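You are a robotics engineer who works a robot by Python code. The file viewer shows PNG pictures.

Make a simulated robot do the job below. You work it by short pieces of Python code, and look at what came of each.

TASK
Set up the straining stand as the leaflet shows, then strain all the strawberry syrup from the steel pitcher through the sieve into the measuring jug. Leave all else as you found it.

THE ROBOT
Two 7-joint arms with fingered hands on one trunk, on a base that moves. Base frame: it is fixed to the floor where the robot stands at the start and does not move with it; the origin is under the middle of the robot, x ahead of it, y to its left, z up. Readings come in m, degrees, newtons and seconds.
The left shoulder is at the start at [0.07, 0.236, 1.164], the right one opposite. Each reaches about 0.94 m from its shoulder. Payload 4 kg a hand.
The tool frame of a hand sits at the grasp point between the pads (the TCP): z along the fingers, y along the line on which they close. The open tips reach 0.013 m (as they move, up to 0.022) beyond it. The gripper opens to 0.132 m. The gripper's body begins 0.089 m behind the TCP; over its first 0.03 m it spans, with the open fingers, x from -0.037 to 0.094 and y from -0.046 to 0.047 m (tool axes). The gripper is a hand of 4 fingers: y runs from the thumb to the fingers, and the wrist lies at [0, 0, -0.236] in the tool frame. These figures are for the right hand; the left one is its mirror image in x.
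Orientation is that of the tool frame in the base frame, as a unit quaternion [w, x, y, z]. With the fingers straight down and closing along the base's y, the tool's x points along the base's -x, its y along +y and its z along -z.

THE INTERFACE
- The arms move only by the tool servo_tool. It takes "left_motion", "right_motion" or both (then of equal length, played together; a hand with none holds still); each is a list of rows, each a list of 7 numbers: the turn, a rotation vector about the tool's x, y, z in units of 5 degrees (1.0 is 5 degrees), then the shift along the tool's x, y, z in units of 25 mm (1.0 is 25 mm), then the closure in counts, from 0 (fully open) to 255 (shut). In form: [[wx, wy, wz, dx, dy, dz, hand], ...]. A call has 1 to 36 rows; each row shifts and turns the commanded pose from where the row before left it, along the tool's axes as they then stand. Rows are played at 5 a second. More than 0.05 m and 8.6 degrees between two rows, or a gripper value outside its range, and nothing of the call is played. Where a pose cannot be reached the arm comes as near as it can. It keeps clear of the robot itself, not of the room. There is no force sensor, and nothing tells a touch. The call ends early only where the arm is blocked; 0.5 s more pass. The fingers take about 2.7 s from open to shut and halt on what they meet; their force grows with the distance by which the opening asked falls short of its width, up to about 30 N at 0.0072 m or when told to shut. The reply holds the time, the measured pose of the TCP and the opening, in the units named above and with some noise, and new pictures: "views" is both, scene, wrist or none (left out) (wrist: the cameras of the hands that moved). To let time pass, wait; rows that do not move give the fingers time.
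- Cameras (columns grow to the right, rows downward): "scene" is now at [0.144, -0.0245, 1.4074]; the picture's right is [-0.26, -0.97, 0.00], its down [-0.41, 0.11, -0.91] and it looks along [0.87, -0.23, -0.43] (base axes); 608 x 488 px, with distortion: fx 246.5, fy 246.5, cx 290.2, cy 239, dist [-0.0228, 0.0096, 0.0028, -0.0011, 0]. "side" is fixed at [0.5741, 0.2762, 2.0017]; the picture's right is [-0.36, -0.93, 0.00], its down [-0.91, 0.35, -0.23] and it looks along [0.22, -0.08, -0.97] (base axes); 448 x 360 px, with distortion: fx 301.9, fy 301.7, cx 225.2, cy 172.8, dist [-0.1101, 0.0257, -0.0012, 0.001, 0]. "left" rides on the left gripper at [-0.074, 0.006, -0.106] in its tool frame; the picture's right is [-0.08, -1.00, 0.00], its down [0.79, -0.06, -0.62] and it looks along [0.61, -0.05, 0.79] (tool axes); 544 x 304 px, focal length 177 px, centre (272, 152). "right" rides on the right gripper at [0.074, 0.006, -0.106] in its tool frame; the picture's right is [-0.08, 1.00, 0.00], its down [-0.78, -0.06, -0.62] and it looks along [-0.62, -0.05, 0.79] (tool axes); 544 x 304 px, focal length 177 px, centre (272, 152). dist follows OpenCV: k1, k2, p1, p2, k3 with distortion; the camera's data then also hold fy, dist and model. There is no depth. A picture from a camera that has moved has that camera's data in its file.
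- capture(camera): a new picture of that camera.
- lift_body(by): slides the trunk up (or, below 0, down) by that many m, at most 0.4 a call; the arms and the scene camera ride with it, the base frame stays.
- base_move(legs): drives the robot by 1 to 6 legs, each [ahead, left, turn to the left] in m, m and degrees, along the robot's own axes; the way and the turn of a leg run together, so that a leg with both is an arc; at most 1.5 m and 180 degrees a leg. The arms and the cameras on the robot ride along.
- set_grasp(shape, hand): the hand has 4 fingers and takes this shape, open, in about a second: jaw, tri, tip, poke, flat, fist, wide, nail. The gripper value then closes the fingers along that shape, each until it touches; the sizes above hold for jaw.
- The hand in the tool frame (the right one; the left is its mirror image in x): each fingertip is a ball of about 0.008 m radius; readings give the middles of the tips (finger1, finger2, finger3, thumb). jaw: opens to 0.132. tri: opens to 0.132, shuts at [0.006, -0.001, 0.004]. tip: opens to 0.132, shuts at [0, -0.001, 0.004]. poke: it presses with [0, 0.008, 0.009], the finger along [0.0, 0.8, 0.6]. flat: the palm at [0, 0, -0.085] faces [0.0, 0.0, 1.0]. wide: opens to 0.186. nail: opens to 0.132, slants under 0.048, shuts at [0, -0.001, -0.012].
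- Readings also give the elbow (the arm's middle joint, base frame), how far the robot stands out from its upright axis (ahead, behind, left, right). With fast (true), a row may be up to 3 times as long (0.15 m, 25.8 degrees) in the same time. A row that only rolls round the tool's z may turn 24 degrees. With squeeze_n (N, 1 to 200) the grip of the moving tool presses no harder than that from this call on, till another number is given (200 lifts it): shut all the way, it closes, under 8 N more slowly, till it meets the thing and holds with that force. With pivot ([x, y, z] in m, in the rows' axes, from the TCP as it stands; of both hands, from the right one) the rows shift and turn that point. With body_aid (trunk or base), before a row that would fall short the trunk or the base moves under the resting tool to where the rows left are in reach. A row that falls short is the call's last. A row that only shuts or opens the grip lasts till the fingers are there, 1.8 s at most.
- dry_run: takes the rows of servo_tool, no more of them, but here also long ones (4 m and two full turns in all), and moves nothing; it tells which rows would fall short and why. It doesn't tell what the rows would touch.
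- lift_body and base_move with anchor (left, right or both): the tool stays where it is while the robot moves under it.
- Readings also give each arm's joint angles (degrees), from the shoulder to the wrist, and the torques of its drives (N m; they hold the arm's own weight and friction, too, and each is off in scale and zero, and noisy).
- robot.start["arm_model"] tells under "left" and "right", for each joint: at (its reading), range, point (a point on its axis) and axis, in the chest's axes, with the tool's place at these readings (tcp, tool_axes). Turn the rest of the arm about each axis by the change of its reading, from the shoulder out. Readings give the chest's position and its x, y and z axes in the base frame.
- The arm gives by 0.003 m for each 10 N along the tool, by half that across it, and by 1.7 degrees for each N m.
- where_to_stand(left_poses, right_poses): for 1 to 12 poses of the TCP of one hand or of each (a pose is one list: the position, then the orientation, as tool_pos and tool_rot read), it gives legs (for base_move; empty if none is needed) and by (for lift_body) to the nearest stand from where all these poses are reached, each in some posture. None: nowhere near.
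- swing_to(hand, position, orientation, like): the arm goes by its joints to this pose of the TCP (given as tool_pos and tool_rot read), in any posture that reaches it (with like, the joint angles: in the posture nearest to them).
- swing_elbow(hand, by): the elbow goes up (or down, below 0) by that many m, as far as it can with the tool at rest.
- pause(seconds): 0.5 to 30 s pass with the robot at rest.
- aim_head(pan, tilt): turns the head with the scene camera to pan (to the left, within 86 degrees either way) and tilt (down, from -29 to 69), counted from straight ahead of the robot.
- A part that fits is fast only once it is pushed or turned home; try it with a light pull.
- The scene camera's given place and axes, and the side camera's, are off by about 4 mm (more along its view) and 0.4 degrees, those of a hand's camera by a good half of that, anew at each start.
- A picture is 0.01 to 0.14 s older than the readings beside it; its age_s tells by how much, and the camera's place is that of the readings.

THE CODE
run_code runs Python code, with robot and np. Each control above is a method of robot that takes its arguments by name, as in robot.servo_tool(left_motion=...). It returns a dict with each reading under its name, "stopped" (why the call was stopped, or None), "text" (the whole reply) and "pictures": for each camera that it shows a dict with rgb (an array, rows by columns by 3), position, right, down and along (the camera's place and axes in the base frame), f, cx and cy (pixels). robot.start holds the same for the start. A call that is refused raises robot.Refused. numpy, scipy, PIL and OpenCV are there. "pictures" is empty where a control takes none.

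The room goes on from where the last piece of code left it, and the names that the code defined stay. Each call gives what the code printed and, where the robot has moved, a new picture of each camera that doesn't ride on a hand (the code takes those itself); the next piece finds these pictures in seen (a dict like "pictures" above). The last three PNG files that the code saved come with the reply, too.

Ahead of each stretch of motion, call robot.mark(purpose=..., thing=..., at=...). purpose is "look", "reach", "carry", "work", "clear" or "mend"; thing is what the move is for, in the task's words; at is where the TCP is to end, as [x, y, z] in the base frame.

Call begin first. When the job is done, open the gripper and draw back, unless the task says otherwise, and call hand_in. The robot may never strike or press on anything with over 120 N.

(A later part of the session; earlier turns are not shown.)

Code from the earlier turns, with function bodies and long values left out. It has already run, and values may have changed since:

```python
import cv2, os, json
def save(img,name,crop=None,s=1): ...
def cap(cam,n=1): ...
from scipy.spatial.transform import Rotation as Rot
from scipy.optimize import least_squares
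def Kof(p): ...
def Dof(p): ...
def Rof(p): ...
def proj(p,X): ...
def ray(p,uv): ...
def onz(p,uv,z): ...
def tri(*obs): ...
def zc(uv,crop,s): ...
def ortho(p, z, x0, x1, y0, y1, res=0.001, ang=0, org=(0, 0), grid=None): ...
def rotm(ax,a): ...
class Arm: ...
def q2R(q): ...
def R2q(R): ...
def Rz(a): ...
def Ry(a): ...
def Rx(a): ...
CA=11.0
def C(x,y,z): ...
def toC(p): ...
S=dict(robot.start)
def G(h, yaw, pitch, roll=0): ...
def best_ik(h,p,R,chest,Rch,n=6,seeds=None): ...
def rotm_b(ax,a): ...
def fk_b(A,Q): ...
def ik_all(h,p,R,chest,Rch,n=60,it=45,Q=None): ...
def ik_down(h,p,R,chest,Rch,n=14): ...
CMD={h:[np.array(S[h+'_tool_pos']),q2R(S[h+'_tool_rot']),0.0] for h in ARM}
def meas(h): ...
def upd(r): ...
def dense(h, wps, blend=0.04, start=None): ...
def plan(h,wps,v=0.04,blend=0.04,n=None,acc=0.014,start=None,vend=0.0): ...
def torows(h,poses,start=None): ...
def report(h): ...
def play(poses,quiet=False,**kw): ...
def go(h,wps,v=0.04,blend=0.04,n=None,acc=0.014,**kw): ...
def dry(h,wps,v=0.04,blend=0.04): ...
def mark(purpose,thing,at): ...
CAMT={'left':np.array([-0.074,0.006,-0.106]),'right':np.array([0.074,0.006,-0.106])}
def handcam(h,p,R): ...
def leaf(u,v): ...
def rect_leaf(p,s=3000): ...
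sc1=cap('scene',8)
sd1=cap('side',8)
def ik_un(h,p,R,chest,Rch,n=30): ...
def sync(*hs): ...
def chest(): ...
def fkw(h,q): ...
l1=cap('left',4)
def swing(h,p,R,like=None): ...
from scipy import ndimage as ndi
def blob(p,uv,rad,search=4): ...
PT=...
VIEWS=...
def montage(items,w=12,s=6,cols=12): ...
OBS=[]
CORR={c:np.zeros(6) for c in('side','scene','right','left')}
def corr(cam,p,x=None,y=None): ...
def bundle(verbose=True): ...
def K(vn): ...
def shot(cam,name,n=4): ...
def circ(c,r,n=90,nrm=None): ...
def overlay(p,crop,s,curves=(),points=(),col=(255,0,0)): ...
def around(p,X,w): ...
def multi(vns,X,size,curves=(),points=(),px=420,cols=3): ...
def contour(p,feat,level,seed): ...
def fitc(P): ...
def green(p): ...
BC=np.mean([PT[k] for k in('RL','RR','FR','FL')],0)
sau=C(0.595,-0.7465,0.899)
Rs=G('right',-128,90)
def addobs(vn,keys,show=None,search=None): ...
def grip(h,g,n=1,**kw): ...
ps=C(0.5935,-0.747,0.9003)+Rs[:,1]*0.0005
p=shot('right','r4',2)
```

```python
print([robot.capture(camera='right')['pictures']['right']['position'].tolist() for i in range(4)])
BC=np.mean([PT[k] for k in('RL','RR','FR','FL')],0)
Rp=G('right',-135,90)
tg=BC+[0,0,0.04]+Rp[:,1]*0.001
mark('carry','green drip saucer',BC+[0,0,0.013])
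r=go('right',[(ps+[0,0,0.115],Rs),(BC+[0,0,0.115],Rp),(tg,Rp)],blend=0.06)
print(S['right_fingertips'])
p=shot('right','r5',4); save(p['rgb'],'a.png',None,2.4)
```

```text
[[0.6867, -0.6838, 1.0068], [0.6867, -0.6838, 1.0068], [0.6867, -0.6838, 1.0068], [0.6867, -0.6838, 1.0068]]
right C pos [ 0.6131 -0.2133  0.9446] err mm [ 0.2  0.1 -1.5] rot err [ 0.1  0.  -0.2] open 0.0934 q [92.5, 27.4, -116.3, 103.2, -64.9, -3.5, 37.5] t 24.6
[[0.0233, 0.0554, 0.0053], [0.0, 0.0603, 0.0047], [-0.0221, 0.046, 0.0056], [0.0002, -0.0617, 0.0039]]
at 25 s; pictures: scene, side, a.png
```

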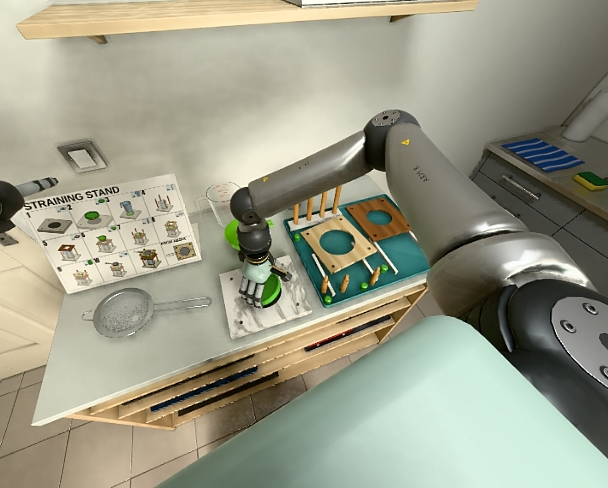

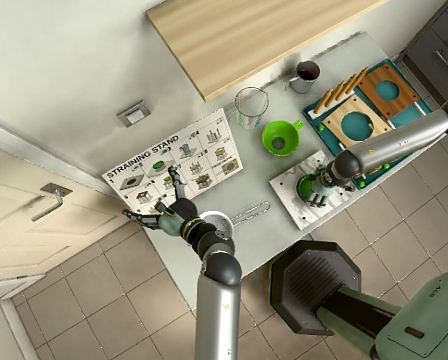

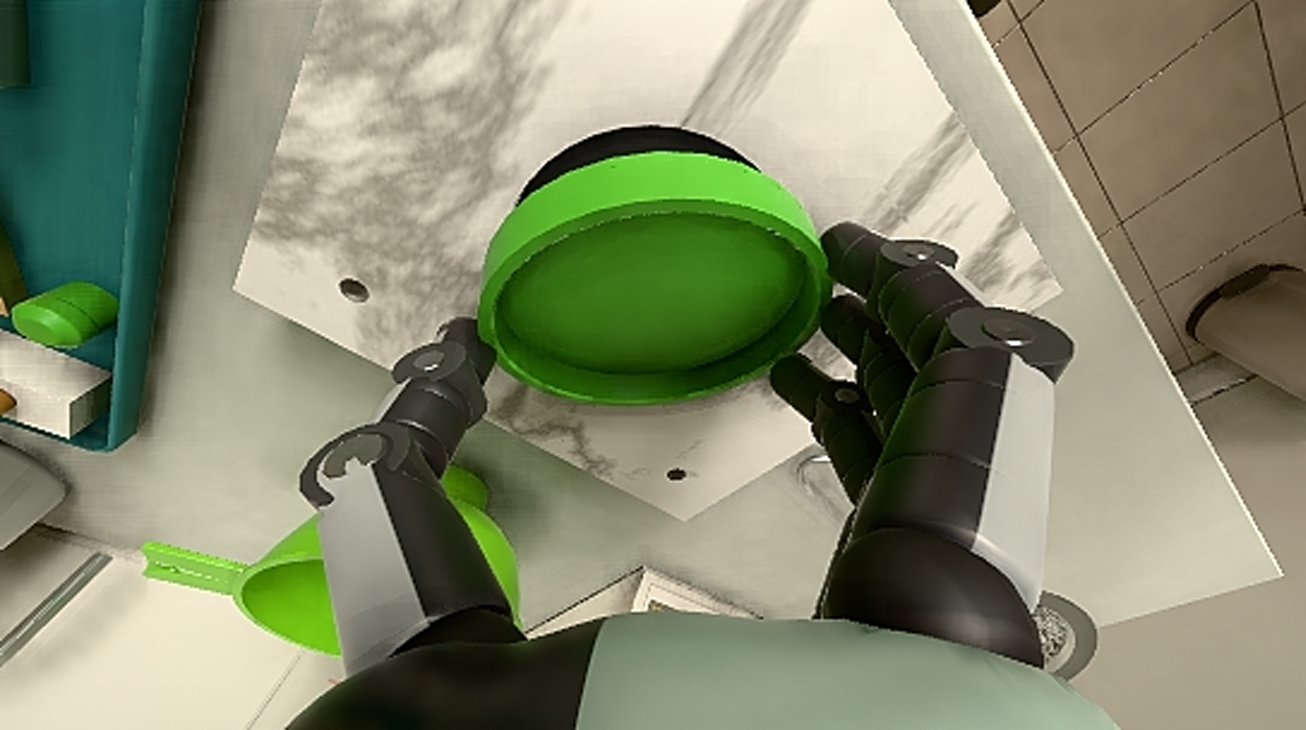

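```python
addobs('r5',['RR','RL'],search=5); bundle(False)
p=K('r5')
top=[(640,199),(560,214),(505,255),(480,310),(482,345),(520,380),(580,400),(650,404),(720,391),(790,350),(825,300),(826,265),(790,222),(720,201)]
bot=[(680,152),(600,160),(540,187),(760,170),(800,205)]
def fitring(obs,c0,rads,x0=None,prior=None):
    # obs: list of (cam, uv list, ring index); rads: list of (radius, height)
    def f(x):
        N=Rot.from_rotvec([x[3],x[4],0]).as_matrix(); res=[]
        for p,uv,i in obs:
            r_,h_=rads[i]; c=x[:3]+N[:,2]*h_; q=proj(p,circ(c,r_,720,N)); d=np.linalg.norm(np.array(uv)[:,None]-q[None],axis=2); j=d.argmin(1)
            t=q[(j+1)%720]-q[j-1]; t/=np.linalg.norm(t,axis=1)[:,None]; e=np.array(uv)-q[j]; res.append(e[:,0]*t[:,1]-e[:,1]*t[:,0])
        if prior: res.append(prior(x))
        return np.concatenate(res)
    s=least_squares(f,np.r_[c0,0,0] if x0 is None else x0,x_scale=[0.001]*3+[0.02]*2,loss='soft_l1',f_scale=0.5); N=Rot.from_rotvec([s.x[3],s.x[4],0]).as_matrix(); return s.x[:3],N,np.sqrt((s.fun**2).mean())
pt,Rt=meas('right')
c,N,e=fitring([(p,zc(top,(0,0),2.4),0),(p,zc(bot,(0,0),2.4),1)],pt,[(0.055,0),(0.053,-0.014)])
print(toC(c),toC(N[:,2]),e,'tool',Rt.T@(c-pt),Rt.T@N[:,2])
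save(overlay(p,(150,20,400,220),5,[circ(c,0.055,60,N),circ(c-N[:,2]*0.014,0.053,60,N),circ(BC,0.055)]),'a.png')
```

```text
r5 RR [1.02 0.58] 0.93
r5 RL [-0.07  0.2 ] 0.93
side [1.  1.6 2.2] [-0.14 -0.    0.09] sd [2.3 2.6 2.9] [0.14 0.14 0.11]
scene [-3.   0.4 -5.7] [ 0.01  0.07 -0.07] sd [2.  2.  1.8] [0.14 0.13 0.11]
right [ 0.  -1.3 -2.4] [0.01 0.08 0.04] sd [0.9 1.2 1.5] [0.08 0.09 0.07]
left [ 0.1  1.7 -5.4] [-0.1   0.06  0.06] sd [1.6 1.6 2.6] [0.18 0.17 0.16]
{'lf': 0.03, 'r0': 0.09, 'r1': 0.1, 'r2': 0.09, 'r3': 0.07, 'r5': 0.07, 'sc0': 0.13, 'sc2': 0.12, 'sd0': 0.07} 20.250625163570305
[ 0.6121 -0.2124  0.9359] [0.221  0.3319 0.9171] 1.9354867955620274 tool [0.     0.0013 0.0087] [-0.3915  0.0814 -0.9166]
at 25 s; pictures: a.png
```

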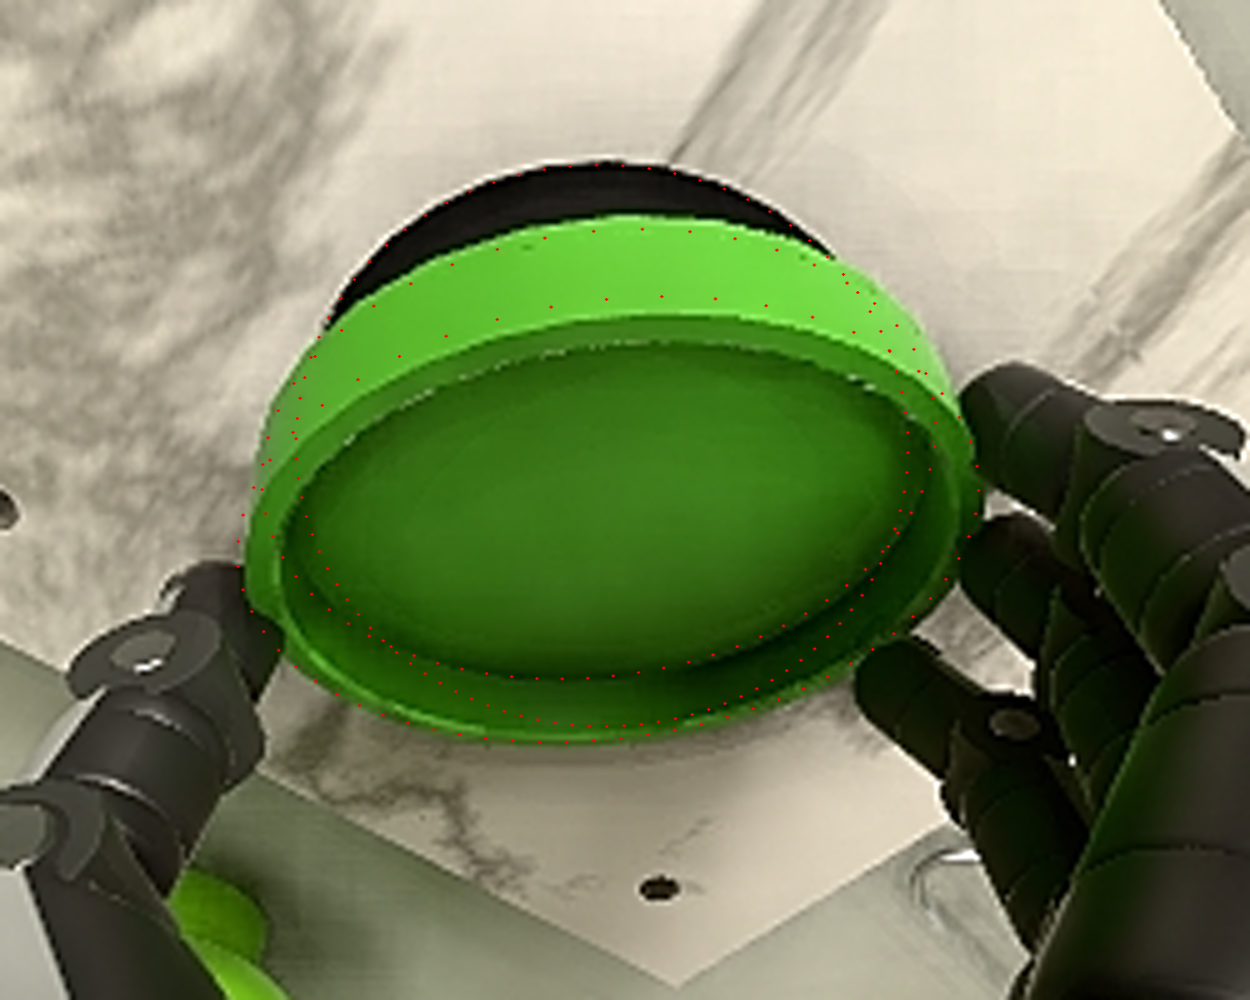

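```python
cr=(150,20)
top=zc([(660,314),(560,321),(460,347),(380,385),(310,440),(262,505),(246,560),(255,605),(300,665),(380,718),(480,741),(560,744),(680,727),(800,688),(900,622),(955,560),(975,480),(962,420),(900,362),(820,330),(740,317)],cr,5)
bot=zc([(640,215),(560,220),(480,238),(400,272),(335,320),(720,219),(790,236),(850,265),(900,305)],cr,5)
p=K('r5')
for H in(0.014,0.016,0.018,0.02):
  for rb in(0.053,0.0545):
    c,N,e=fitring([(p,top,0),(p,bot,1)],pt,[(0.055,0),(rb,-H)]); print(H,rb,round(e,2),toC(c),'tool',Rt.T@(c-pt),Rt.T@N[:,2])
c,N,e=fitring([(p,top,0)],pt,[(0.055,0)]);print(e,toC(c),'tool',Rt.T@(c-pt),Rt.T@N[:,2])
save(overlay(p,(150,20,400,220),5,[circ(c,0.055,60,N),circ(c-N[:,2]*0.016,0.054,60,N)]),'a.png')
```

```text
0.014 0.053 2.3 [ 0.6112 -0.2114  0.9363] tool [0.     0.0026 0.0084] [-0.4078  0.1132 -0.906 ]
0.014 0.0545 1.3 [ 0.6119 -0.2113  0.9357] tool [-0.0005  0.0022  0.0089] [-0.4043  0.1061 -0.9085]
0.016 0.053 1.45 [ 0.6114 -0.2115  0.9363] tool [-0.0001  0.0025  0.0084] [-0.4112  0.1084 -0.9051]
0.016 0.0545 0.6 [ 0.6123 -0.2112  0.9354] tool [-0.0009  0.002   0.0092] [-0.4041  0.1001 -0.9092]
0.018 0.053 0.79 [ 0.612  -0.2113  0.9357] tool [-0.0006  0.0021  0.0089] [-0.4092  0.0993 -0.907 ]
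0.018 0.0545 0.51 [ 0.613  -0.2108  0.9347] tool [-0.0017  0.0018  0.0099] [-0.3973  0.0969 -0.9126]
0.02 0.053 0.64 [ 0.6127 -0.2109  0.9351] tool [-0.0014  0.0019  0.0095] [-0.4013  0.0981 -0.9107]
0.02 0.0545 1.04 [ 0.6135 -0.2103  0.9339] tool [-0.0024  0.0018  0.0107] [-0.3888  0.0945 -0.9164]
0.4466864928932631 [ 0.6128 -0.2109  0.9348] tool [-0.0015  0.0019  0.0098] [-0.3985  0.0991 -0.9118]
at 25 s; pictures: a.png
```

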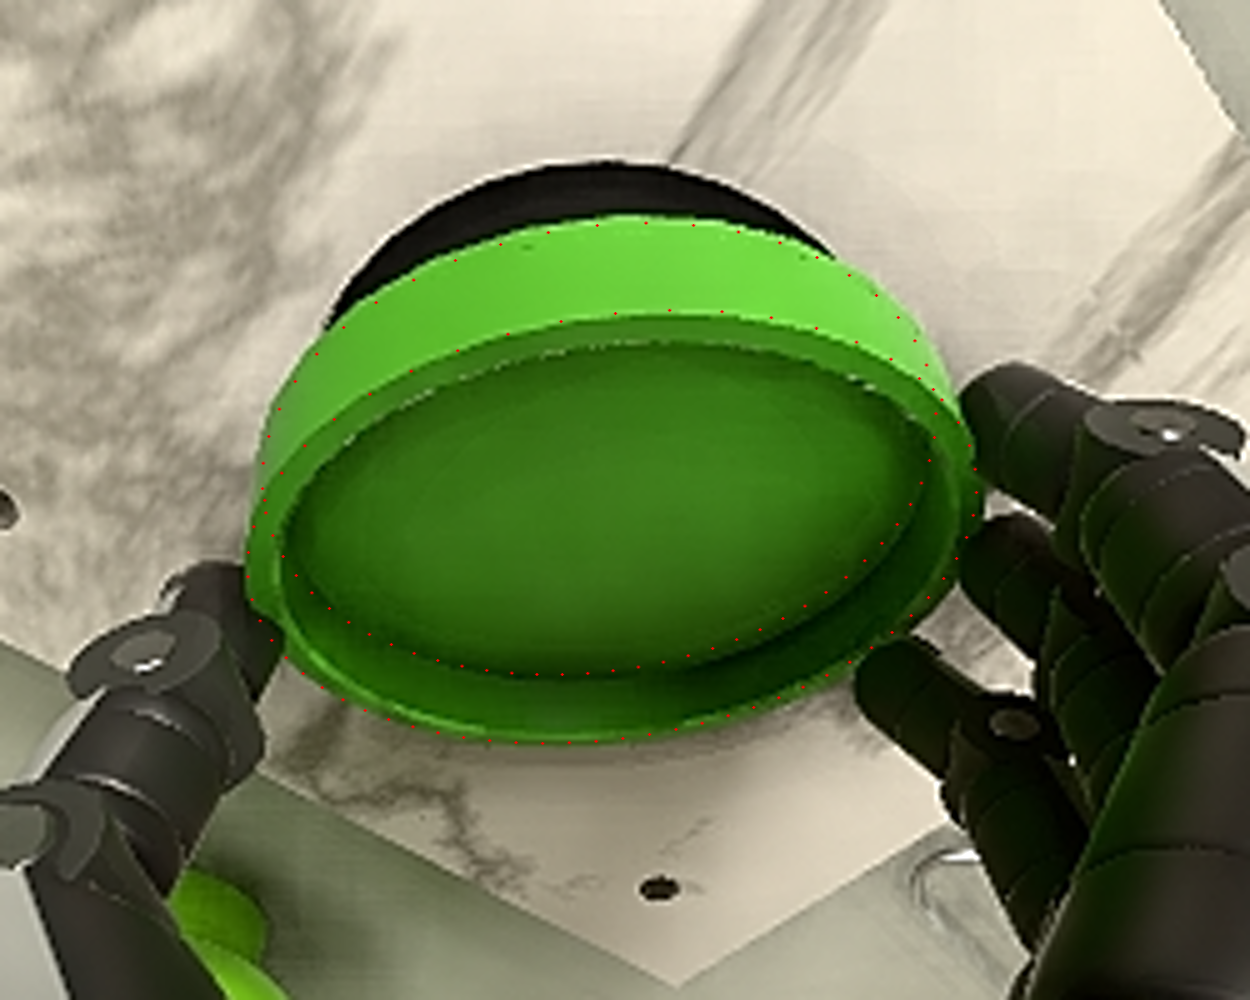

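```python
BC=np.mean([PT[k] for k in('RL','RR','FR','FL')],0); print(toC(BC))
c,N,e=fitring([(p,top,0)],pt,[(0.0538,0)])
ct=Rt.T@(c-pt); nt=Rt.T@N[:,2]; print(ct,nt)
def align(a,b):
    a=a/np.linalg.norm(a); b=np.asarray(b,float)/np.linalg.norm(b); v=np.cross(a,b); s=np.linalg.norm(v)
    return np.eye(3) if s<1e-9 else rotm(v/s,np.arctan2(s,a@b))
Rn=align(Rt@nt,[0,0,1])@Rt
tips=np.array(S['right_fingertips']); rel=(tips-ct)@Rn.T; print('tips rel. rim centre',rel)
zc_=BC[2]+0.001+0.008-rel[:,2].min(); print('rim z',zc_,'seated',BC[2]-0.004+0.014)
pn=np.r_[BC[:2],zc_]-Rn@ct
dry('right',[(pn+[0,0,0.012],Rn),(pn,Rn)])
r=go('right',[(pn+[0,0,0.014],Rn),(pn+[0,0,0.001],Rn)],v=0.02,acc=0.006,blend=0.012)
print(S['right_fingertips'])
p=shot('right','r6',4); save(overlay(p,(120,0,420,240),4,[circ(BC,0.055)]),'a.png')
```

```text
[ 0.6135 -0.2138  0.9059]
[0.0002 0.002  0.0072] [-0.3985  0.0991 -0.9118]
tips rel. rim centre [[-0.0571  0.011  -0.0022]
 [-0.0489  0.0308  0.0082]
 [-0.0251  0.0399  0.0147]
 [ 0.0527 -0.0358 -0.0033]]
rim z 0.918169708605294 seated 0.915873917990599
8 rows: every row is in reach
right fingertips at the last pose, as now bent (base frame): [[0.586, -0.082, 0.916], [0.594, -0.062, 0.926], [0.618, -0.052, 0.933], [0.695, -0.128, 0.915]]
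right C pos [ 0.6141 -0.2182  0.9269] err mm [ 0.5 -0.6  1.3] rot err [-0.2 -0.   0.1] open 0.0931 q [84.5, 48.1, -116.8, 115.7, -37.9, -20.7, 19.4] t 27.3
[[0.0233, 0.0559, 0.0047], [-0.0002, 0.0588, 0.0056], [-0.0221, 0.046, 0.0056], [-0.0001, -0.0599, 0.0042]]
at 27 s; pictures: scene, side, a.png
```

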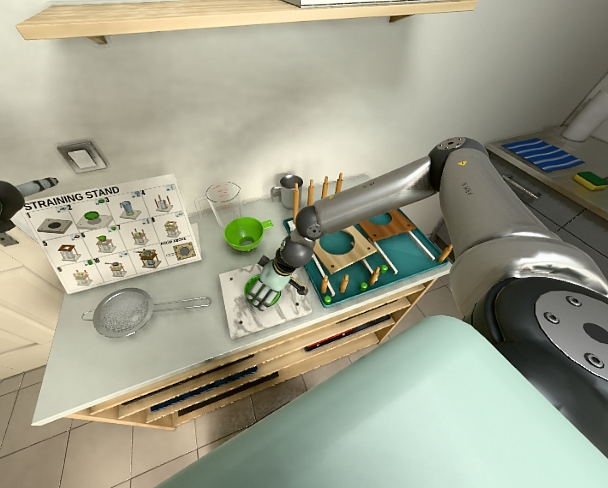

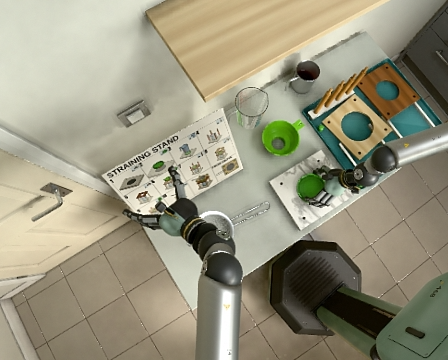

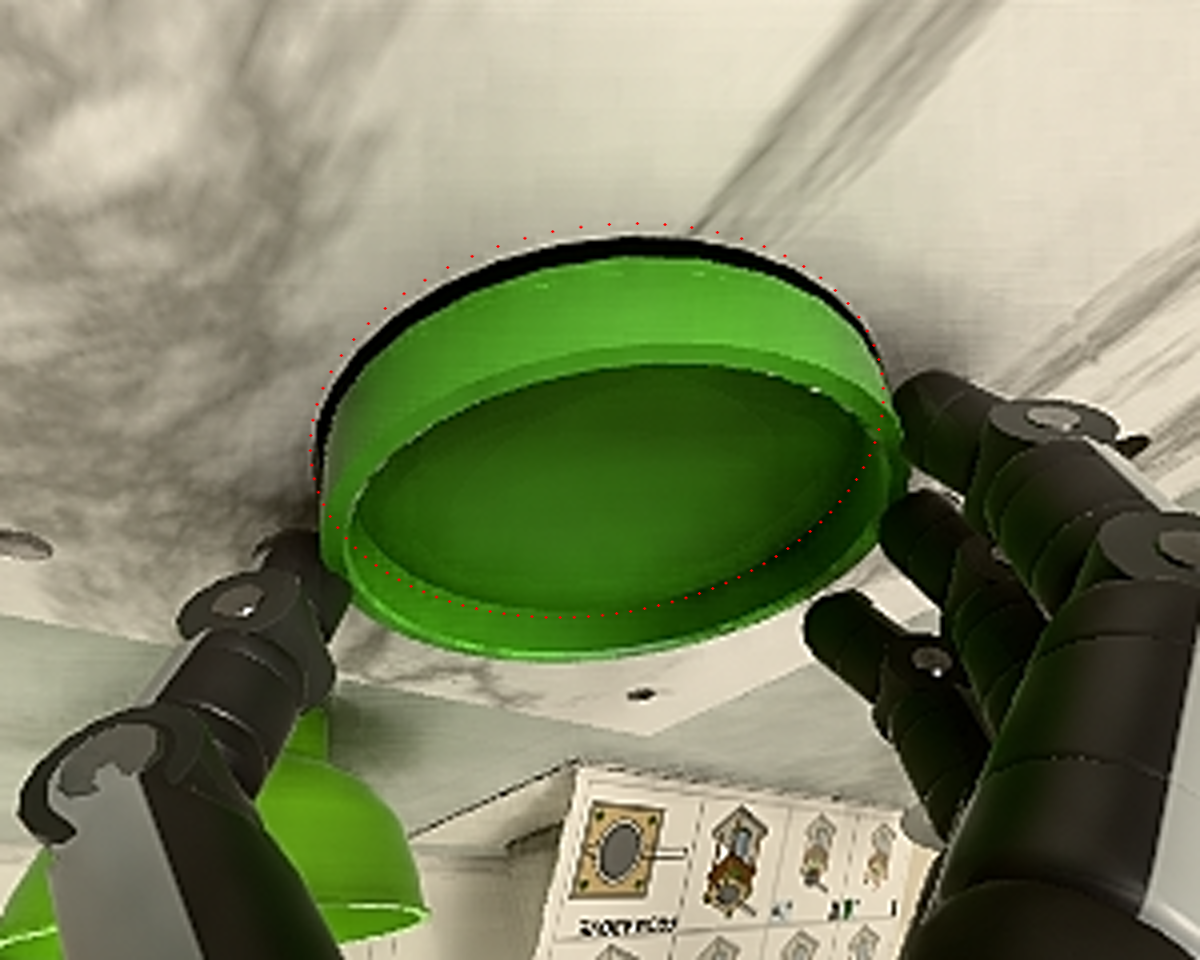

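```python
cr=(120,0)
top=zc([(670,343),(580,350),(490,376),(410,418),(355,470),(325,520),(324,560),(360,607),(420,641),(500,660),(570,661),(680,648),(780,612),(860,555),(905,480),(893,420),(840,378),(760,350)],cr,4)
bot=zc([(650,256),(560,264),(480,292),(410,332),(355,385),(730,264),(800,291),(855,337)],cr,4)
p=K('r6'); pt,Rt=meas('right')
c,N,e=fitring([(p,top,0),(p,bot,1)],pt,[(0.0538,0),(0.053,-0.0165)]); print(e,toC(c),toC(N[:,2]),toC(BC))
edge=zc([(640,236),(540,247),(450,283),(380,336),(330,400),(740,245),(820,290),(870,340)],cr,4)
print(toC(onz(p,edge,BC[2])),np.linalg.norm((onz(p,edge,BC[2])-BC),axis=1))
b=blob(p,proj(p,PT['RL'])[0],3,4); print(b,proj(p,PT['RL']),proj(p,PT['RR']),zc((18,545),cr,4))
shot('side','t1',4); shot('scene','t2',4)
save(multi(['t1','t2'],BC,0.1,[circ(BC,0.055,30)],px=600),'a.png')
```

```text
0.4648003235123901 [ 0.6144 -0.2114  0.9218] [0.0408 0.0471 0.9981] [ 0.6135 -0.2138  0.9059]
[[ 0.5706 -0.2453  0.9059]
 [ 0.5802 -0.2553  0.9059]
 [ 0.5921 -0.2621  0.9059]
 [ 0.6059 -0.2657  0.9059]
 [ 0.622  -0.2664  0.9059]
 [ 0.5629 -0.2329  0.9059]
 [ 0.5599 -0.2167  0.9059]
 [ 0.5602 -0.201   0.9059]] [0.0532 0.0532 0.0528 0.0525 0.0533 0.0541 0.0536 0.0548]
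(array([279.7942, 173.2459]), np.float64(0.9622641509433962)) [[279.0524 172.3744]] [[121.2044 132.9285]] [124.125 135.875]
at 27 s; pictures: a.png
```

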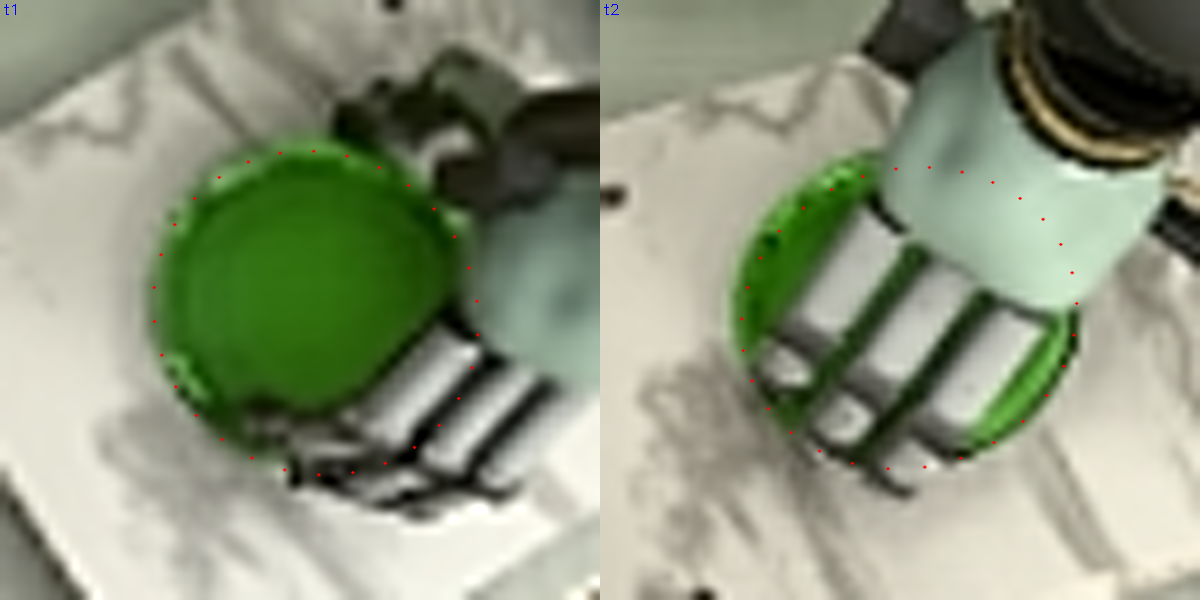

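```python
mark('clear','green drip saucer',CMD['right'][0]+[0,0,0.12])
r=grip('right',0,1)
pc,Rc,_=CMD['right']
r=go('right',[(pc+[0,-0.01,0.05],Rc),(C(0.62,-0.25,1.06),Rc)])
p=shot('right','r7',4); shot('side','sd2',6); shot('scene','sc3',6)
save(multi(['r7','sd2','sc3'],BC,0.09,[circ(BC+[0,0,0.011],0.054,30)]),'a.png')
J=C(0.9845,-0.181,1.022)
save(multi(['sd2','sc1','sc2','r1','l1','r7'],J-[0,0,0.05],0.13,[circ(J,0.0625,30),circ(J-[0,0,0.142],0.048,30)]),'b.png')
```

```text
open 0.1316 [[0.0234, 0.074, 0.0061], [0.0005, 0.0739, 0.0057], [-0.0237, 0.074, 0.0052], [0.0002, -0.0753, 0.003]] t 29.3
right C pos [ 0.6208 -0.2509  1.0604] err mm [ 0.8 -0.9  0.4] rot err [-0.   0.  -0.1] open 0.1317 q [102.5, 57.5, -111.9, 126.5, -53.5, -8.0, 28.7] t 31.3
at 31 s; pictures: scene, side, a.png, b.png
```

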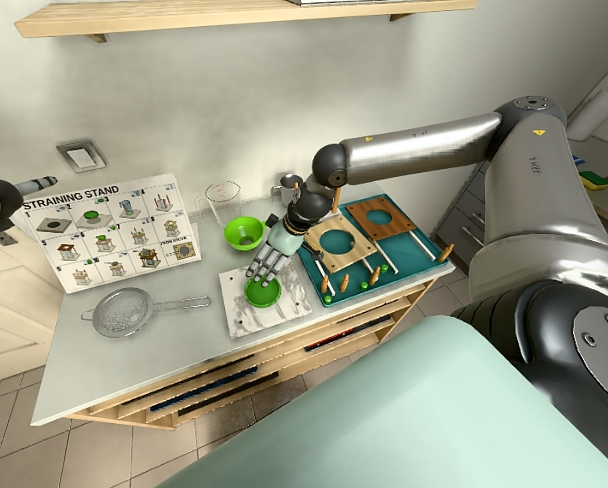

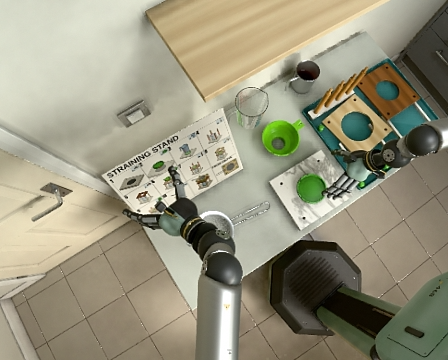

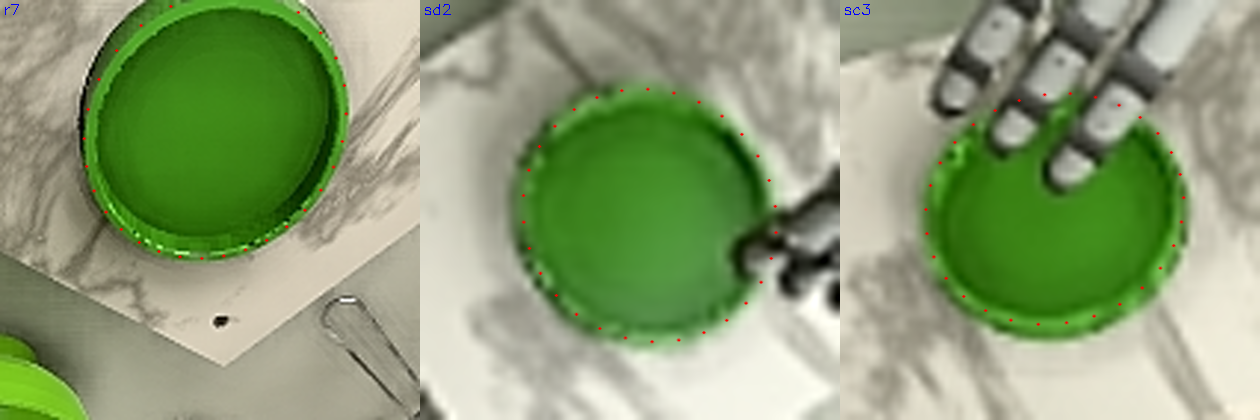

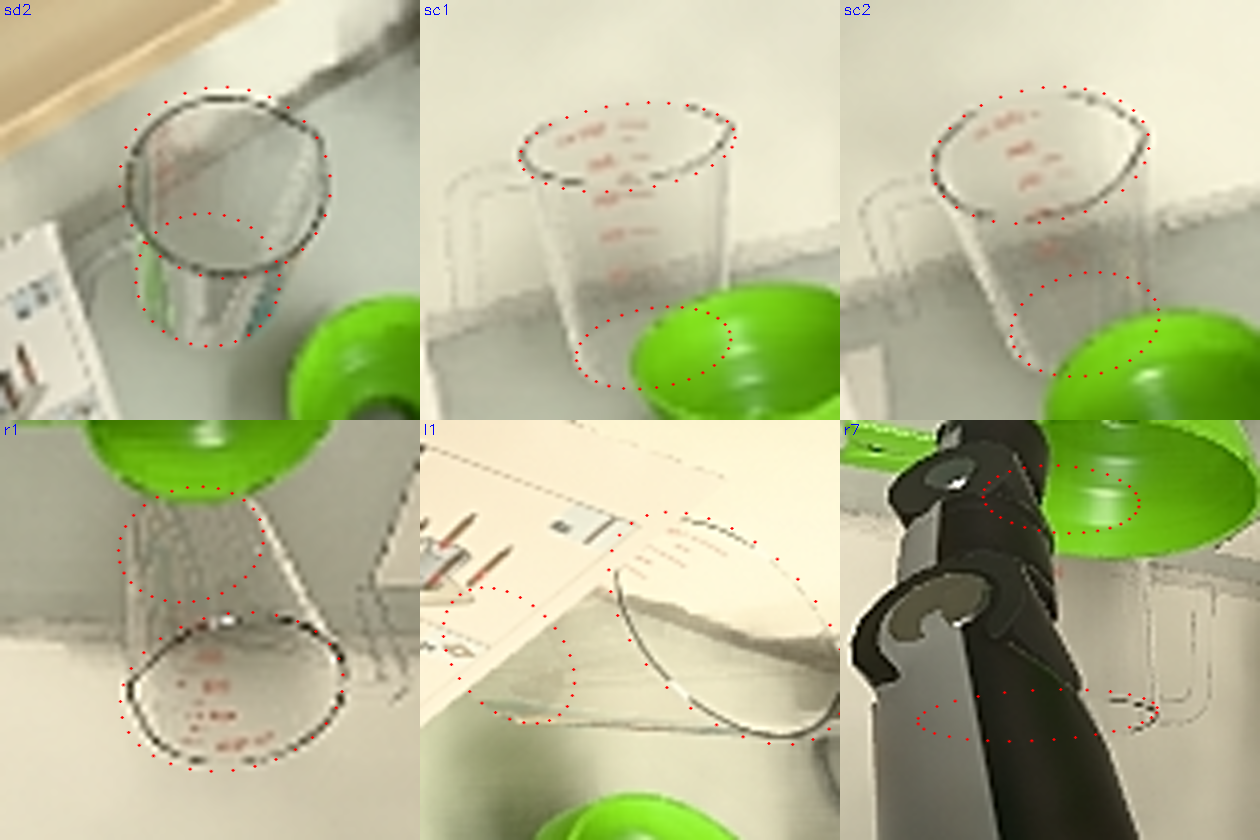

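```python
def darkring(vn,c,r,band=0.008,n=48,thr=12):
    p=K(vn); g=ndi.gaussian_filter(p['rgb'].astype(float).mean(2),0.5); out=[]
    for a in np.linspace(0,2*np.pi,n,endpoint=False):
        rr=np.linspace(r-band,r+band,33); uv=proj(p,c+np.c_[rr*np.cos(a),rr*np.sin(a),0*rr]); v=ndi.map_coordinates(g,uv[:,::-1].T,order=3,mode='nearest'); i=v.argmin()
        if 2<i<30 and min(v[:i].max(),v[i:].max())-v[i]>thr and abs(((np.degrees(a)-CA+85+180)%360)-180)>30: out.append(uv[i])
    return np.array(out)
J=C(0.9825,-0.179,1.021); ob=[(K(v),darkring(v,J,0.059),0) for v in('sd2','sc1','sc2','r1','l1')]; print([len(o[1]) for o in ob])
for r_ in(0.057,0.058,0.059,0.060):
    c,N,e=fitring(ob,J,[(r_,0)],prior=lambda x:x[3:]*1000); print(r_,toC(c),e)
J,N,e=fitring(ob,J,[(0.0585,0)],prior=lambda x:x[3:]*1000)
def hpts(az,r): d=Rz(CA+az)@[1,0,0]; return [J+d*rr+[0,0,z] for rr,z in[(0.06,-0.017),(0.08,-0.017),(r,-0.022),(r,-0.05),(r,-0.08),(r,-0.1)]]
save(multi(['sd2','sc1','sc2','r1','r7'],J+C(0,0.05,-0.04),0.09,[hpts(100,0.098),circ(J,0.0585,30)]),'a.png')
Rj=G('right',35,22); pj=np.r_[J[:2],0.986]+Rz(CA+35)@[0.002,0,0]; prej=pj-Rj[:,2]*0.13+[0,0,0.0]
print(ik_all('right',pj,Rj,*chest())); sol=ik_all('right',prej,Rj,*chest()); print(sol)
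def simswing(h,q1,n=9):
    q0=np.array(S[h+'_joint angles'])
    for u in np.linspace(0,1,n):
        p,R,pts=fkw(h,q0+(np.array(q1)-q0)*u); print(toC(p),'z',toC(R[:,2]).round(2),'cam',toC(p+R@CAMT[h]).round(3),'elbow',toC(pts[3]).round(2),'wrist',toC(pts[5]).round(2))
simswing('right',sol[0][1])
```

```text
[38, 10, 26, 32, 26]
0.057 [ 0.9808 -0.1777  1.0252] 0.3409138858577203
0.058 [ 0.9817 -0.1784  1.0247] 0.3583689518796994
0.059 [ 0.9826 -0.1792  1.0242] 0.5219990438588891
0.06 [ 0.9834 -0.1801  1.0238] 0.7422269360795491
[(39, array([ 43,  16, -30,  49, -22,  -6, 118]), array([ 0.48, -0.42,  1.15])), (21, array([ 39,  -2,  16,  46, -32, -24,  76]), array([ 0.46, -0.34,  1.13])), (13, array([  77,   22, -131,   49,   20,   -5, -159]), array([ 0.55, -0.44,  1.28])), (2, array([ 76, -21, 118,  50,  15, -48, -47]), array([ 0.52, -0.23,  1.28]))]
[(48, array([ 21,  25, -12,  86, -33, -21, 123]), array([ 0.38, -0.5 ,  1.1 ])), (1, array([ 92, -22, 129,  83,  52, -62, -91]), array([ 0.53, -0.23,  1.37])), (1, array([  91,   43, -138,   87,   24,  -16, -171]), array([ 0.52, -0.56,  1.36]))]
[ 0.6181 -0.2503  1.0624] z [ 0.21  0.35 -0.91] cam [ 0.542 -0.33   1.13 ] elbow [ 0.46 -0.62  1.41] wrist [ 0.57 -0.33  1.28]
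[ 0.649  -0.1863  1.0811] z [ 0.25  0.47 -0.84] cam [ 0.561 -0.262  1.138] elbow [ 0.48 -0.6   1.38] wrist [ 0.59 -0.3   1.28]
[ 0.6766 -0.1277  1.1053] z [ 0.28  0.59 -0.75] cam [ 0.579 -0.195  1.156] elbow [ 0.5  -0.58  1.35] wrist [ 0.61 -0.27  1.28]
[ 0.7062 -0.0832  1.1322] z [ 0.32  0.69 -0.64] cam [ 0.602 -0.14   1.183] elbow [ 0.5  -0.56  1.31] wrist [ 0.63 -0.25  1.28]
[ 0.7419 -0.0601  1.1554] z [ 0.38  0.76 -0.53] cam [ 0.636 -0.106  1.214] elbow [ 0.5  -0.55  1.26] wrist [ 0.65 -0.24  1.28]
[ 0.785  -0.0639  1.1656] z [ 0.46  0.78 -0.42] cam [ 0.684 -0.101  1.238] elbow [ 0.48 -0.53  1.21] wrist [ 0.68 -0.25  1.26]
[ 0.8308 -0.0971  1.1525] z [ 0.57  0.75 -0.35] cam [ 0.742 -0.131  1.241] elbow [ 0.46 -0.52  1.17] wrist [ 0.7  -0.27  1.23]
[ 0.8692 -0.1588  1.108 ] z [ 0.67  0.66 -0.33] cam [ 0.798 -0.195  1.209] elbow [ 0.42 -0.51  1.13] wrist [ 0.71 -0.31  1.19]
[ 0.8848 -0.2448  1.0297] z [ 0.76  0.53 -0.38] cam [ 0.831 -0.29   1.138] elbow [ 0.38 -0.49  1.09] wrist [ 0.71 -0.37  1.12]
at 31 s; pictures: a.png
```

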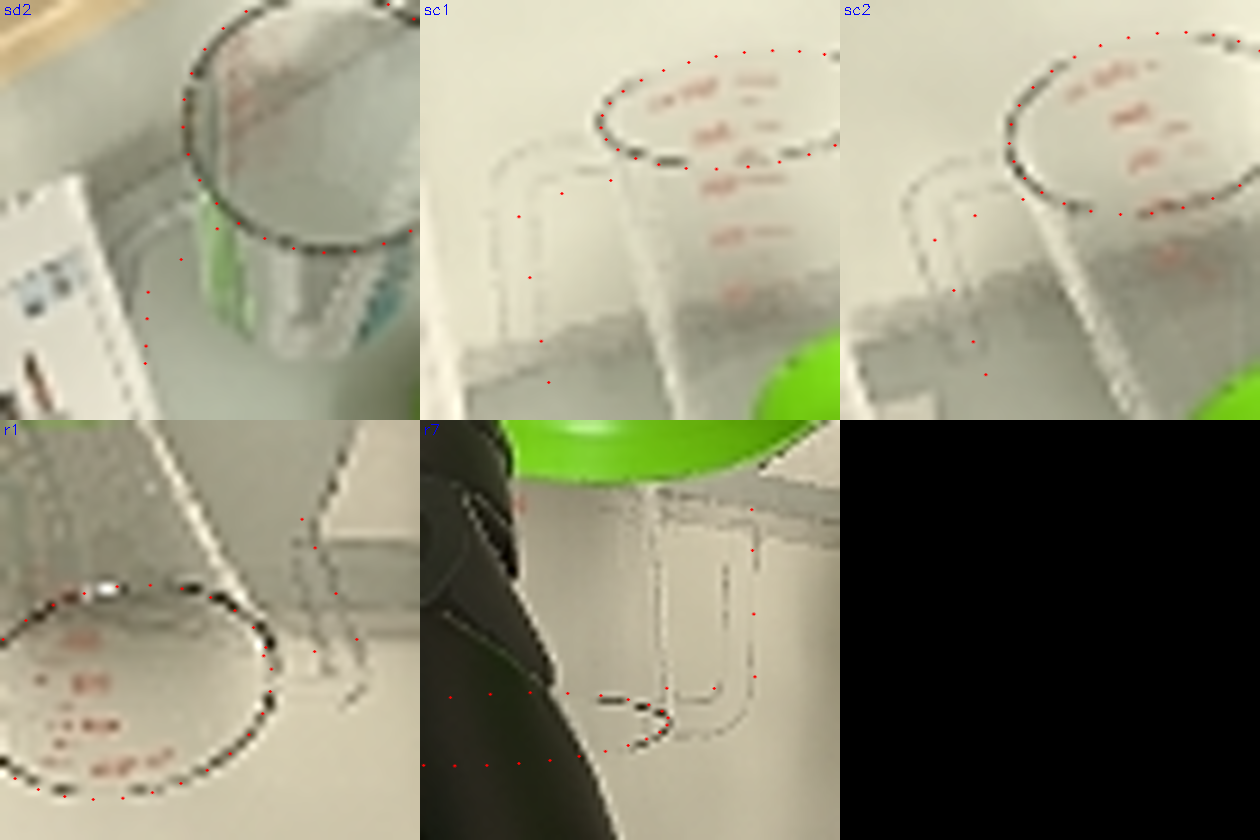

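```python
J=C(0.9812,-0.178,1.025)
Rj=G('right',35,22); pj=np.r_[J[:2],0.988]+Rz(CA+35)@[0.002,0,0]; prej=pj-Rj[:,2]*0.17
sol=ik_all('right',prej,Rj,*chest()); print(sol[0])
mark('reach','measuring jug',pj)
r=swing('right',prej,Rj,sol[0][1])
p=shot('right','r8',4)
save(overlay(p,(0,0,544,304),2.4,[circ(J,0.0575,40),circ(J-[0,0,0.145],0.047,40),hpts(90,0.098)]),'a.png')
dry('right',[(pj,Rj),(pj+[0,0,0.12],Rj),(C(0.64,-0.214,1.12),Rj),(C(0.614,-0.214,1.015),Rj)])
```

```text
(46, array([ 15,  27,  -6,  95, -38, -23, 126]), array([ 0.35, -0.51,  1.09]))
right C pos [ 0.8548 -0.2674  1.0505] err mm [ 1.1 -0.2 -1.2] rot err [ 0.   0.  -0.1] open 0.1317 q [15.0, 26.1, -4.9, 95.2, -38.3, -23.4, 125.2] t 35.2
23 rows: every row is in reach
right fingertips at the last pose, as now bent (base frame): [[0.706, -0.135, 1.035], [0.701, -0.14, 1.013], [0.694, -0.147, 0.992], [0.592, -0.038, 1.014]]
at 35 s; pictures: scene, side, a.png
```

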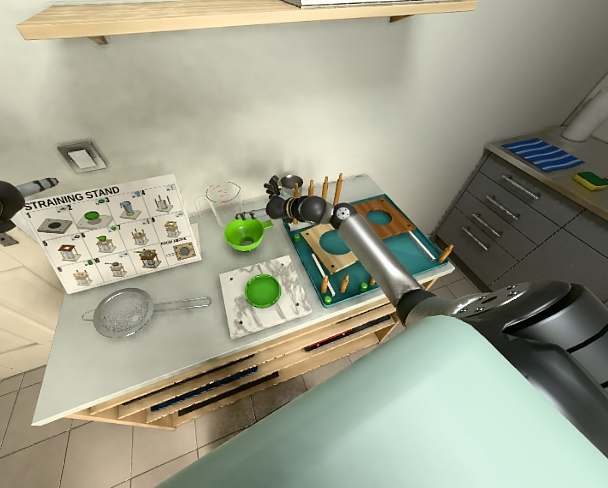

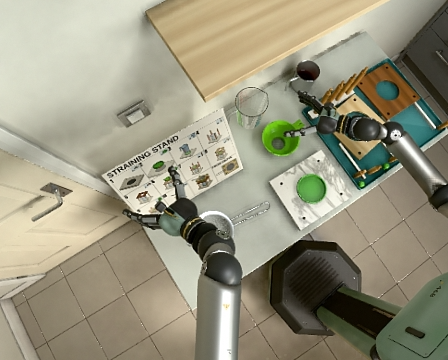

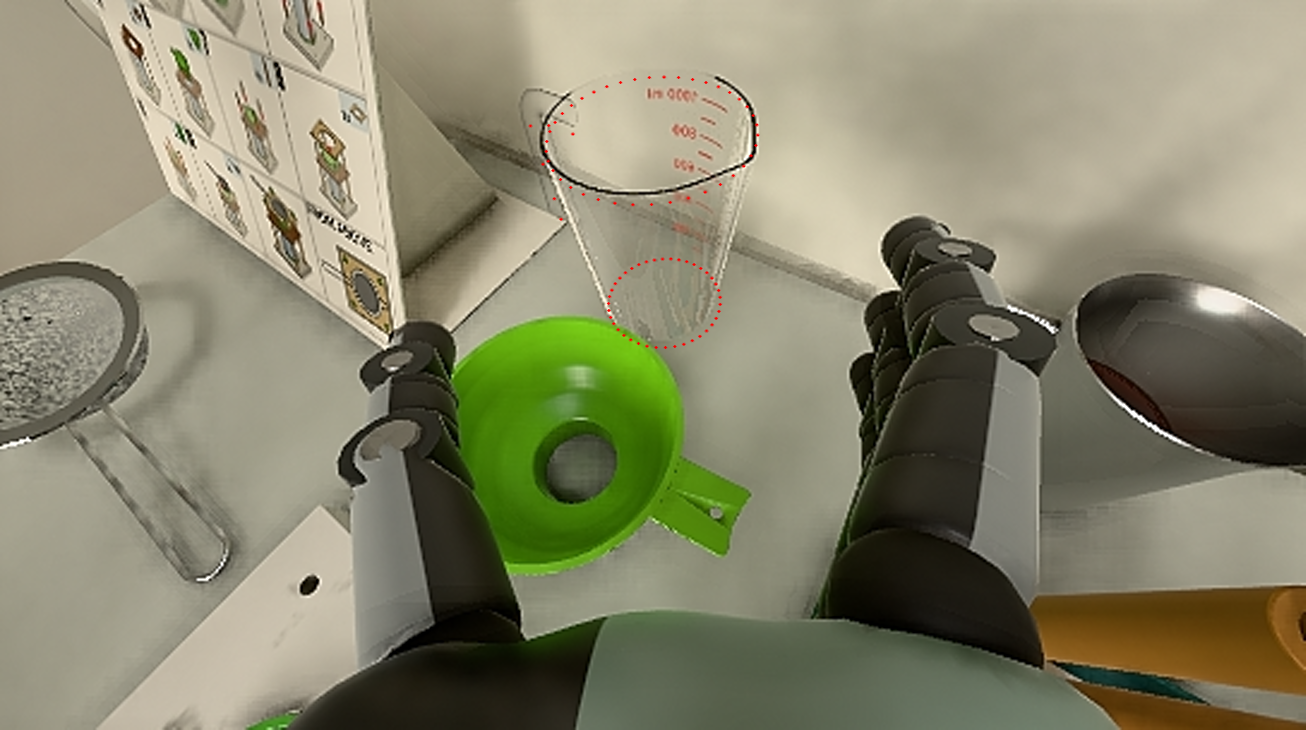

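```python
addobs('r8',['RL'],search=4); addobs('r7',['RL'],search=4)
J2=J+[0,0,0.004]
ob=[(K(v),darkring(v,J2,0.0575,0.01),0) for v in('sd2','sc1','sc2','r1','l1','r8')]; print([len(o[1]) for o in ob])
for r_ in(0.056,0.057,0.058):
    c,N,e=fitring(ob,J,[(r_,0)],prior=lambda x:x[3:]*1000); print(r_,toC(c),e)
J,N,e=fitring(ob,J,[(0.057,0)],prior=lambda x:x[3:]*1000)
save(multi(['sd2','sc1','sc2','r1','r7','r8'],J+C(0,0.04,-0.03),0.1,[hpts(83,0.098),circ(J,0.057,30)]),'a.png')
```

```text
r8 RL [-1.43 -3.18] 0.97
r7 RL [-0.36  0.28] 0.94
[38, 23, 29, 35, 29, 29]
0.056 [ 0.9795 -0.1759  1.029 ] 0.8606681098362555
0.057 [ 0.9802 -0.1764  1.0284] 0.8398071569369016
0.058 [ 0.9809 -0.1768  1.0278] 0.9562345746403363
at 35 s; pictures: a.png
```

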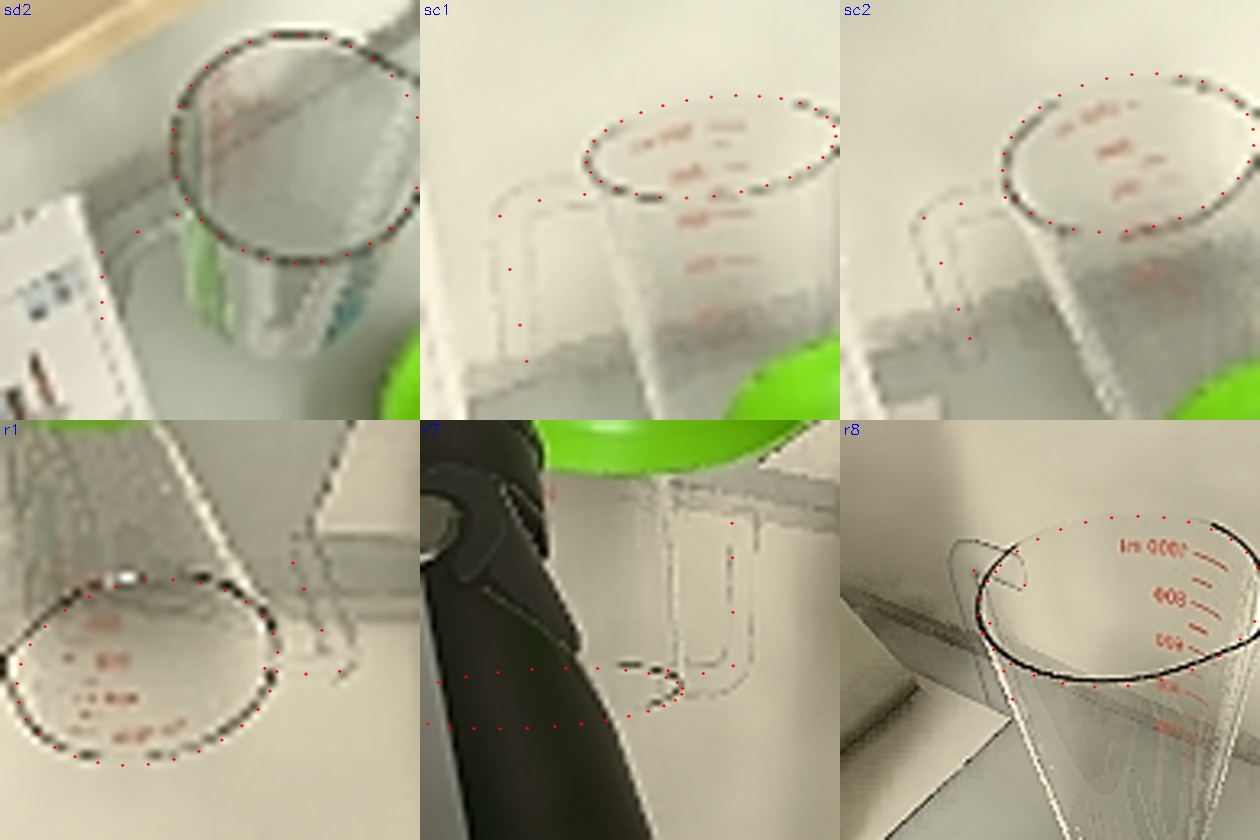

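```python
YV={}
def bundle(verbose=True,sp=0.0007,sr=0.1):
    ks=sorted({o[1] for o in OBS}); cams=list(CORR); vs=sorted({o[0] for o in OBS})
    x0=np.r_[np.concatenate([PT[k] for k in ks]),np.concatenate([CORR[c] for c in cams]),np.concatenate([YV.get(v,np.zeros(6)) for v in vs])]
    by={v:[(ks.index(k),uv) for vn,k,uv in OBS if vn==v] for v in vs}; n=3*len(ks)
    RR_={v:Rof(VIEWS[v][1]) for v in vs}; und={v:ray(VIEWS[v][1],[u for _,u in by[v]])@RR_[v] for v in vs}; und={v:u[:,:2]/u[:,2:] for v,u in und.items()}; idx={v:[j for j,_ in by[v]] for v in vs}
    def f(x,det=False):
        P=x[:n].reshape(-1,3); Cc=x[n:n+24].reshape(4,6); Y=x[n+24:].reshape(-1,6); res=[];dd={}
        for i,v in enumerate(vs):
            cam,p=VIEWS[v]; z=Cc[cams.index(cam)]+Y[i]; c=((P[idx[v]]-p['position'])@RR_[v]-z[:3]); c=c-np.cross(z[3:],c)
            e=(c[:,:2]/c[:,2:]-und[v])*p['f']; dd[v]=e
            res.append(e.ravel()/(0.15 if cam=='side' else 0.25))
            res.append(Y[i]/np.r_[[sp]*3,[np.radians(sr)]*3]*(20 if cam=='side' else 1))
        for i,c in enumerate(cams):
            s=1 if c in('side','scene') else 0.55
            res.append(Cc[i]/(s*np.r_[0.003,0.003,0.005,[np.radians(0.3)]*3]))
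        b=[ks.index(k) for k in('RL','RR','FR','FL')]; res.append((P[b,2]-P[b,2].mean())/0.0001)
        for grp in(('RL','RR','FR','FL'),('l2','l3','l4','l1'),('d2','d3','d4','d1')):
            Q=P[[ks.index(k) for k in grp]]; res.append((Q[0]+Q[2]-Q[1]-Q[3])/0.0001)
            res.append((np.linalg.norm(Q[[0,1,0,1]]-Q[[1,2,2,3]],axis=1)-[0.17,0.15,0.22672,0.22672])/0.00015)
        return dd if det else np.concatenate(res)
    s=least_squares(f,x0,x_scale=0.001)
    cov=np.linalg.inv(s.jac.T@s.jac); sd=np.sqrt(np.diag(cov))
    for i,k in enumerate(ks):
        PT[k]=s.x[3*i:3*i+3]
        if verbose: print(k,toC(PT[k]),np.round(sd[3*i:3*i+3]*1000,1))
    for i,c in enumerate(cams):
        j=n+6*i; CORR[c]=s.x[j:j+6]; print(c,np.round(CORR[c][:3]*1000,1),np.round(np.degrees(CORR[c][3:]),2),'sd',np.round(sd[j:j+3]*1000,1),np.round(np.degrees(sd[j+3:j+6]),2))
    dd=f(s.x,True)
    for i,v in enumerate(vs):
        YV[v]=s.x[n+24+6*i:n+30+6*i]
        if verbose: print(v,np.round(toC(RR_[v]@YV[v][:3])*1000,1),np.round(np.degrees(YV[v][3:]),2),round(float(np.sqrt((dd[v]**2).mean())),2))
    print('cost',s.cost)
def K(vn): cam,p=VIEWS[vn]; return corr(cam,p,None,YV.get(vn))
bundle()
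```

```text
FL [ 0.5411 -0.126   0.9071] [0.7 0.7 1.1]
FR [ 0.5376 -0.296   0.9071] [0.7 0.7 1.1]
RL [ 0.691  -0.1291  0.9071] [0.7 0.7 1.1]
RR [ 0.6875 -0.2992  0.9071] [0.7 0.7 1.1]
d1 [ 0.8609 -0.6623  0.8952] [0.8 0.8 1.3]
d2 [ 0.8608 -0.8123  0.8953] [0.9 0.8 1.3]
d3 [ 0.6915 -0.8121  0.9103] [1.  0.7 1.2]
d4 [ 0.6916 -0.6621  0.9102] [0.9 0.7 1.2]
l1 [ 0.7943 -0.4359  0.8951] [0.7 0.7 1.2]
l2 [ 0.8135 -0.5844  0.9039] [0.8 0.7 1.2]
l3 [ 0.6451 -0.6057  0.9129] [0.8 0.7 1.1]
l4 [ 0.6258 -0.4572  0.904 ] [0.7 0.7 1.2]
side [ 0.3  1.3 -0.1] [-0.15 -0.06  0.08] sd [2.1 2.3 2.2] [0.11 0.12 0.09]
scene [-3.4 -0.2 -6.7] [ 0.05  0.   -0.04] sd [1.8 1.9 1.4] [0.14 0.13 0.12]
right [ 0.4  0.6 -2.8] [0.03 0.13 0.04] sd [0.8 0.7 1.2] [0.08 0.09 0.08]
left [ 0.5  1.2 -4.1] [-0.09  0.09  0.04] sd [1.5 1.3 1.9] [0.16 0.16 0.15]
lf [-0.3 -0.1  0.2] [-0.03  0.03  0.02] 0.03
r0 [-0.3  0.8  0.1] [ 0.01  0.13 -0.03] 0.1
r1 [0.  0.  0.2] [-0.02 -0.02  0.04] 0.12
r2 [ 0.1  0.4 -0.1] [-0.01 -0.05 -0.  ] 0.06
r3 [ 0.5 -0.9 -0.2] [ 0.04 -0.05  0.08] 0.06
r5 [ 0.3 -0.1  0. ] [ 0.01 -0.01 -0.03] 0.05
r7 [-0.1  0.1 -0. ] [0.01 0.02 0.  ] 0.02
r8 [-0.1 -0.4 -0.3] [-0.03  0.03 -0.04] 0.06
sc0 [ 0.   0.1 -0. ] [ 0.   -0.01  0.  ] 0.13
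sc2 [-0.   0.1  0.1] [ 0.    0.01 -0.01] 0.12
sd0 [-0.  0. -0.] [-0. -0.  0.] 0.09
cost 23.417479063314914
at 35 s; pictures: none, as the robot has not moved
```

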